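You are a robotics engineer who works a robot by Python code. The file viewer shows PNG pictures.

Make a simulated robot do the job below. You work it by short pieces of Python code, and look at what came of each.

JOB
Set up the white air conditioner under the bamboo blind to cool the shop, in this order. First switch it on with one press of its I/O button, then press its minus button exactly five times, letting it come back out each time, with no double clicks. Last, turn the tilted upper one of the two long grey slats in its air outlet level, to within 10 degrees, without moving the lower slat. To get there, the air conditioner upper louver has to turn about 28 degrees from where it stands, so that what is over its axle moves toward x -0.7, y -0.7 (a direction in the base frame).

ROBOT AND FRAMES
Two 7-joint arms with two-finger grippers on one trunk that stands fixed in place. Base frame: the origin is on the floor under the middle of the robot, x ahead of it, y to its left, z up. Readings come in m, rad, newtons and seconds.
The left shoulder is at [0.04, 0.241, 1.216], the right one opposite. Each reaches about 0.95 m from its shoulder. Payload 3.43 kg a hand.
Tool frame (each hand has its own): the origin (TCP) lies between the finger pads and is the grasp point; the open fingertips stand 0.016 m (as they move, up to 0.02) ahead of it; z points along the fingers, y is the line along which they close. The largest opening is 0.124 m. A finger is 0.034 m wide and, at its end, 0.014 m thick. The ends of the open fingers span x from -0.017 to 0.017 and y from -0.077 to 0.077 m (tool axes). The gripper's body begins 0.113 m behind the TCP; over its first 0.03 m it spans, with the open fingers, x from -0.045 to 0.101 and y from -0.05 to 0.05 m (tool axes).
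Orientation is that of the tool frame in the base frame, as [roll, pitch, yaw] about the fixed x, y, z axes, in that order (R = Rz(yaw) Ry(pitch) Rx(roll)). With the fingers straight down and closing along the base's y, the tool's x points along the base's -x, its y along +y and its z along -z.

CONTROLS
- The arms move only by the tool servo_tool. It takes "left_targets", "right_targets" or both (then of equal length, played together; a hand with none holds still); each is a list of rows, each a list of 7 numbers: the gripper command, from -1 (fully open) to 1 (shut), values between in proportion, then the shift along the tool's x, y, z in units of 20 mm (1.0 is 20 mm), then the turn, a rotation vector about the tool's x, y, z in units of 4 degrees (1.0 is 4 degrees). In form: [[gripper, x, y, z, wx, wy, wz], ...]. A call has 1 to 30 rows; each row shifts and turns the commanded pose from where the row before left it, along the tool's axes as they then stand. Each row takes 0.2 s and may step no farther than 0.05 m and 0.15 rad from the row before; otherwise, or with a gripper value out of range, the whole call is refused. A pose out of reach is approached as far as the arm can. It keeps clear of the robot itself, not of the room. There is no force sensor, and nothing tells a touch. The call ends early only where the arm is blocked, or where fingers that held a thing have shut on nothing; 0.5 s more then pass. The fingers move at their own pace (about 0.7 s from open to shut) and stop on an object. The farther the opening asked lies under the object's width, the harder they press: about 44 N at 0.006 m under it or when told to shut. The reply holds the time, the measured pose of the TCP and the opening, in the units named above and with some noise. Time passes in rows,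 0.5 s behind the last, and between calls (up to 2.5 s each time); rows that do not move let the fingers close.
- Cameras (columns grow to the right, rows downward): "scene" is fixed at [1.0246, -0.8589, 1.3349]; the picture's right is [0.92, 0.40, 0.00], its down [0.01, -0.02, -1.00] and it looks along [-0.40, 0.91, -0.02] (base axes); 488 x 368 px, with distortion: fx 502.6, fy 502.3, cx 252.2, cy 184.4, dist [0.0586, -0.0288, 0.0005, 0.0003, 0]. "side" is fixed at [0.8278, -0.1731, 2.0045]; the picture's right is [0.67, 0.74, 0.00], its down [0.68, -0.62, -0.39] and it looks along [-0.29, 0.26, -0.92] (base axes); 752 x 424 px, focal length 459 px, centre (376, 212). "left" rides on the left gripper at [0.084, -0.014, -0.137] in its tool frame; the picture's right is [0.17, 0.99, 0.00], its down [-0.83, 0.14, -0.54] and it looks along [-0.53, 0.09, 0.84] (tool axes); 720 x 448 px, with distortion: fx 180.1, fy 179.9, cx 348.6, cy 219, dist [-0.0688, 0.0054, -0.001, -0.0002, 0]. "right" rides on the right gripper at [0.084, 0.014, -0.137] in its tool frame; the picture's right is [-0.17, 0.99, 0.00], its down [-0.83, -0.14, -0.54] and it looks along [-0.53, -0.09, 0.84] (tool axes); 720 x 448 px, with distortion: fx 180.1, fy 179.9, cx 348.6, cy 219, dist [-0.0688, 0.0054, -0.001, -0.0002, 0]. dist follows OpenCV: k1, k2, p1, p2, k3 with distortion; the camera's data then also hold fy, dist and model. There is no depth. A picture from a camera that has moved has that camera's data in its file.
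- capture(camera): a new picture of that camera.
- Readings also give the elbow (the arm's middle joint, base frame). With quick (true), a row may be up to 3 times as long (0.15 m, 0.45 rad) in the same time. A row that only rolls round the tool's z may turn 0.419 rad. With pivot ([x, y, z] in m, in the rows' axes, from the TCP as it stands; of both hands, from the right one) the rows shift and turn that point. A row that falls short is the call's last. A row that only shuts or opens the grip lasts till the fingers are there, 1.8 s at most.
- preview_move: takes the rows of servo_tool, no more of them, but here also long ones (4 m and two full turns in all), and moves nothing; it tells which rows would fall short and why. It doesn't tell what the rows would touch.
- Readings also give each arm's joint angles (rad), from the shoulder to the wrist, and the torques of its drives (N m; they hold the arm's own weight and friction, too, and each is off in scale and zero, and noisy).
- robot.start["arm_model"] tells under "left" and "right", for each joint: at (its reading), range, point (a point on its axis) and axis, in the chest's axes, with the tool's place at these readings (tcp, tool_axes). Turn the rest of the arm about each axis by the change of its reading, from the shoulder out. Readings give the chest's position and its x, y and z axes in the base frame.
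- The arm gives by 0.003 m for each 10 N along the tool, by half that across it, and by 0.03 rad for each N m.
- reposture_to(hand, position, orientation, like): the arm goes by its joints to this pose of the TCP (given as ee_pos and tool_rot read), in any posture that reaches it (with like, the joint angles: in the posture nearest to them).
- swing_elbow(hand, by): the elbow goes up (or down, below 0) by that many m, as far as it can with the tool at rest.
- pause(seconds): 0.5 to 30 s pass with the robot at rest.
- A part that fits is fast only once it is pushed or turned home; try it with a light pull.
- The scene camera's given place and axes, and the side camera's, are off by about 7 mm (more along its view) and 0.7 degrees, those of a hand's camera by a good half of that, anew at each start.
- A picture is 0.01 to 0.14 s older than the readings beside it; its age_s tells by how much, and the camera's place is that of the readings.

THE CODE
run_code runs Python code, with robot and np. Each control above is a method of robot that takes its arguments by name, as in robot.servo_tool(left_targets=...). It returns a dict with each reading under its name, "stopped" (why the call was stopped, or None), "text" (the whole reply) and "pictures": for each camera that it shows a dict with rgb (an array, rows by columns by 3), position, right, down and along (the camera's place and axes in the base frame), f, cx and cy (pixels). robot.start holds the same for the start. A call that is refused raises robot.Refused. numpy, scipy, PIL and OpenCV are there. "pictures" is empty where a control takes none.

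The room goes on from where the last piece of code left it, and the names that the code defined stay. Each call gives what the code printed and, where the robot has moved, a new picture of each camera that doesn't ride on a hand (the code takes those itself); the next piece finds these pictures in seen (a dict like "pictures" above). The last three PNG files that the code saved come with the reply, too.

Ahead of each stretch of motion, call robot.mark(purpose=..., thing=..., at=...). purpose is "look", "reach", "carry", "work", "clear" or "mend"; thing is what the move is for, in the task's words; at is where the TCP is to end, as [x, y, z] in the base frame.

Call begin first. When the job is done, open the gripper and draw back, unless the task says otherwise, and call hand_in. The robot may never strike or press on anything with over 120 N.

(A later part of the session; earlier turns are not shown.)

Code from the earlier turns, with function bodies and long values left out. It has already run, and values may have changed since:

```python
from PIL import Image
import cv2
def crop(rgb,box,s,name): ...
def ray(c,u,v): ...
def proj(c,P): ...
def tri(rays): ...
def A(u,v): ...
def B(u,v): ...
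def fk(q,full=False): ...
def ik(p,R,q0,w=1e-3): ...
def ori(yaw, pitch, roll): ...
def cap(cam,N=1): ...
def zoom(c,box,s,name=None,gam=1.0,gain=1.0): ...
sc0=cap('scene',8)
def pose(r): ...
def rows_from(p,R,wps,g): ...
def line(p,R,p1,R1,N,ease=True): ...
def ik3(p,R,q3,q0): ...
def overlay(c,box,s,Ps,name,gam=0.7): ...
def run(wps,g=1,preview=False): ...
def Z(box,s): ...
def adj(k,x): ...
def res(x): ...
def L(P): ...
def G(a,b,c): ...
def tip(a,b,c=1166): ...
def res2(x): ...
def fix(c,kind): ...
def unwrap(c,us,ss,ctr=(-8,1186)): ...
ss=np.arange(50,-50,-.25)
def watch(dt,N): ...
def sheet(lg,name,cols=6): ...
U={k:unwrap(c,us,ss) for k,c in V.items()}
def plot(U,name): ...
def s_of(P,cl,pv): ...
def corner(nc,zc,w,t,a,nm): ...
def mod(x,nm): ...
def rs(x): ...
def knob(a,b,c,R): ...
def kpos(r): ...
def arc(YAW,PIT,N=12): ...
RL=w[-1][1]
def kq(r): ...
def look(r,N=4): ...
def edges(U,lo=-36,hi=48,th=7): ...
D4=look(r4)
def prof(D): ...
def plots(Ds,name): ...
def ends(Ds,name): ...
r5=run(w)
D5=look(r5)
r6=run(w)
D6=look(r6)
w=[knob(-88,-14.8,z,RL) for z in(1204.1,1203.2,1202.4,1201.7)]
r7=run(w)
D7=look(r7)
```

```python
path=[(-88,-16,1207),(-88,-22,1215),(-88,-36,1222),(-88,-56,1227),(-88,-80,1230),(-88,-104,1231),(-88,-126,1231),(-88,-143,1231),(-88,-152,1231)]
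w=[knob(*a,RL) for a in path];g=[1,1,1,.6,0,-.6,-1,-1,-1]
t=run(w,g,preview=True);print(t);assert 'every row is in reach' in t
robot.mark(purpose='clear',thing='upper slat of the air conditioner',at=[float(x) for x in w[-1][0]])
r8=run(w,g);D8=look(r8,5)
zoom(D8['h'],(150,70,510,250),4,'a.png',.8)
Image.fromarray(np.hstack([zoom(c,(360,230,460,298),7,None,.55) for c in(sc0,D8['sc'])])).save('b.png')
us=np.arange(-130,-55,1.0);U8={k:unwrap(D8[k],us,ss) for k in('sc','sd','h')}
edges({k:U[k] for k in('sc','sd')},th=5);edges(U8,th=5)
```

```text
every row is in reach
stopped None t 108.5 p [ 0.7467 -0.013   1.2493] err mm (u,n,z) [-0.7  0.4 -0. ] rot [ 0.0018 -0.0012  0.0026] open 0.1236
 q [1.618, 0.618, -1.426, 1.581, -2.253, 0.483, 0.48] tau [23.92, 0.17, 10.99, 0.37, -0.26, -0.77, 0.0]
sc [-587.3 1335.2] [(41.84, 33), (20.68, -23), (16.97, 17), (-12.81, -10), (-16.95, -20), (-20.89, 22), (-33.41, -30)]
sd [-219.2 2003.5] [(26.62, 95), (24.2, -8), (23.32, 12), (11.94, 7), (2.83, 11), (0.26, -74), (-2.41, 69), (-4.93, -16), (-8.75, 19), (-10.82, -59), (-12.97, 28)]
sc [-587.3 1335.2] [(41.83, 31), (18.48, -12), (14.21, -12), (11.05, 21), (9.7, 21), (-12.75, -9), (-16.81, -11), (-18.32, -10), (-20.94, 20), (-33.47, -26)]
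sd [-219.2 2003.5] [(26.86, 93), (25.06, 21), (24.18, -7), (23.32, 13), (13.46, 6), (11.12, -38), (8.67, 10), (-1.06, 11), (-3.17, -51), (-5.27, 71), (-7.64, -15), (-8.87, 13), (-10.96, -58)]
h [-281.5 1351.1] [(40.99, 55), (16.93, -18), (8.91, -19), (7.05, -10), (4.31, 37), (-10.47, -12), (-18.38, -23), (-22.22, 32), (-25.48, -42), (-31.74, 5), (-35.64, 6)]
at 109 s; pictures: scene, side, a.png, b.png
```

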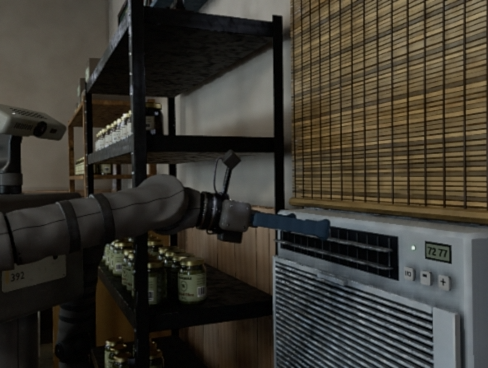

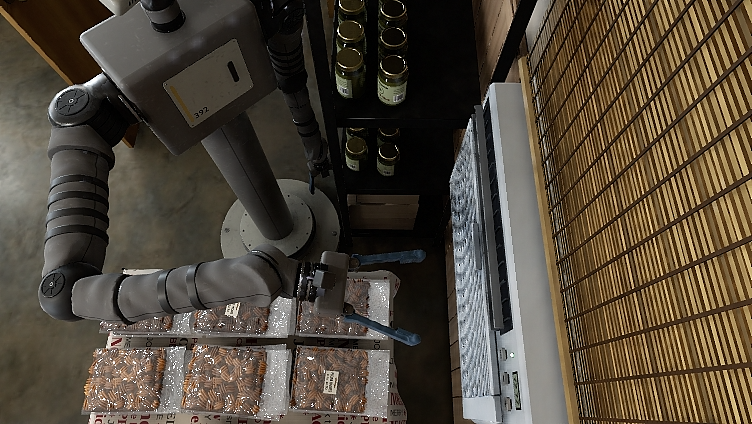

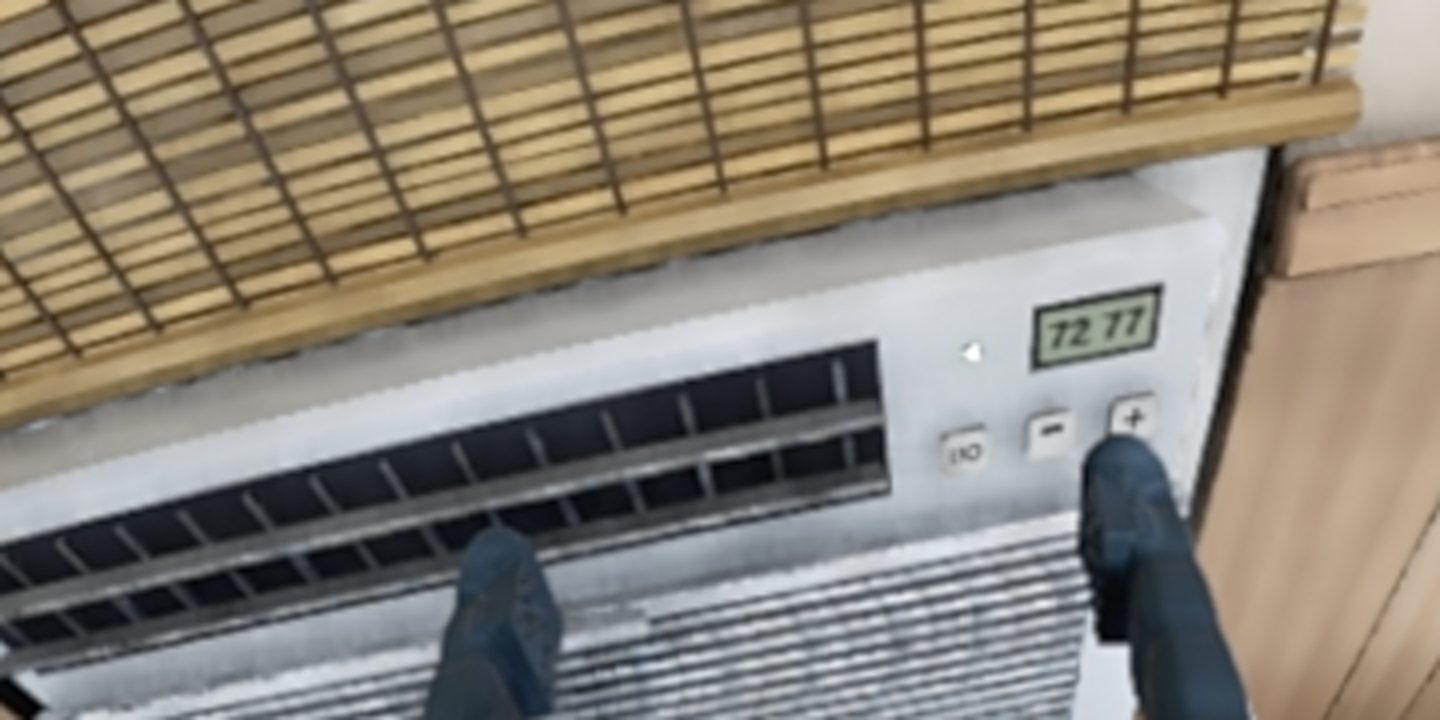

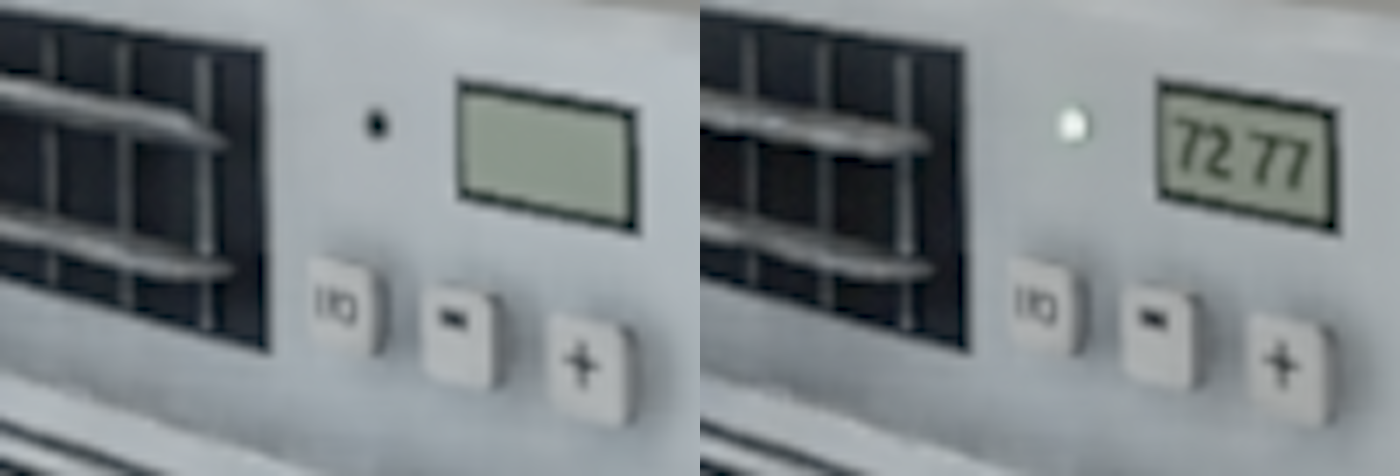

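Request:
hand_in()

```text
Handed in.
```

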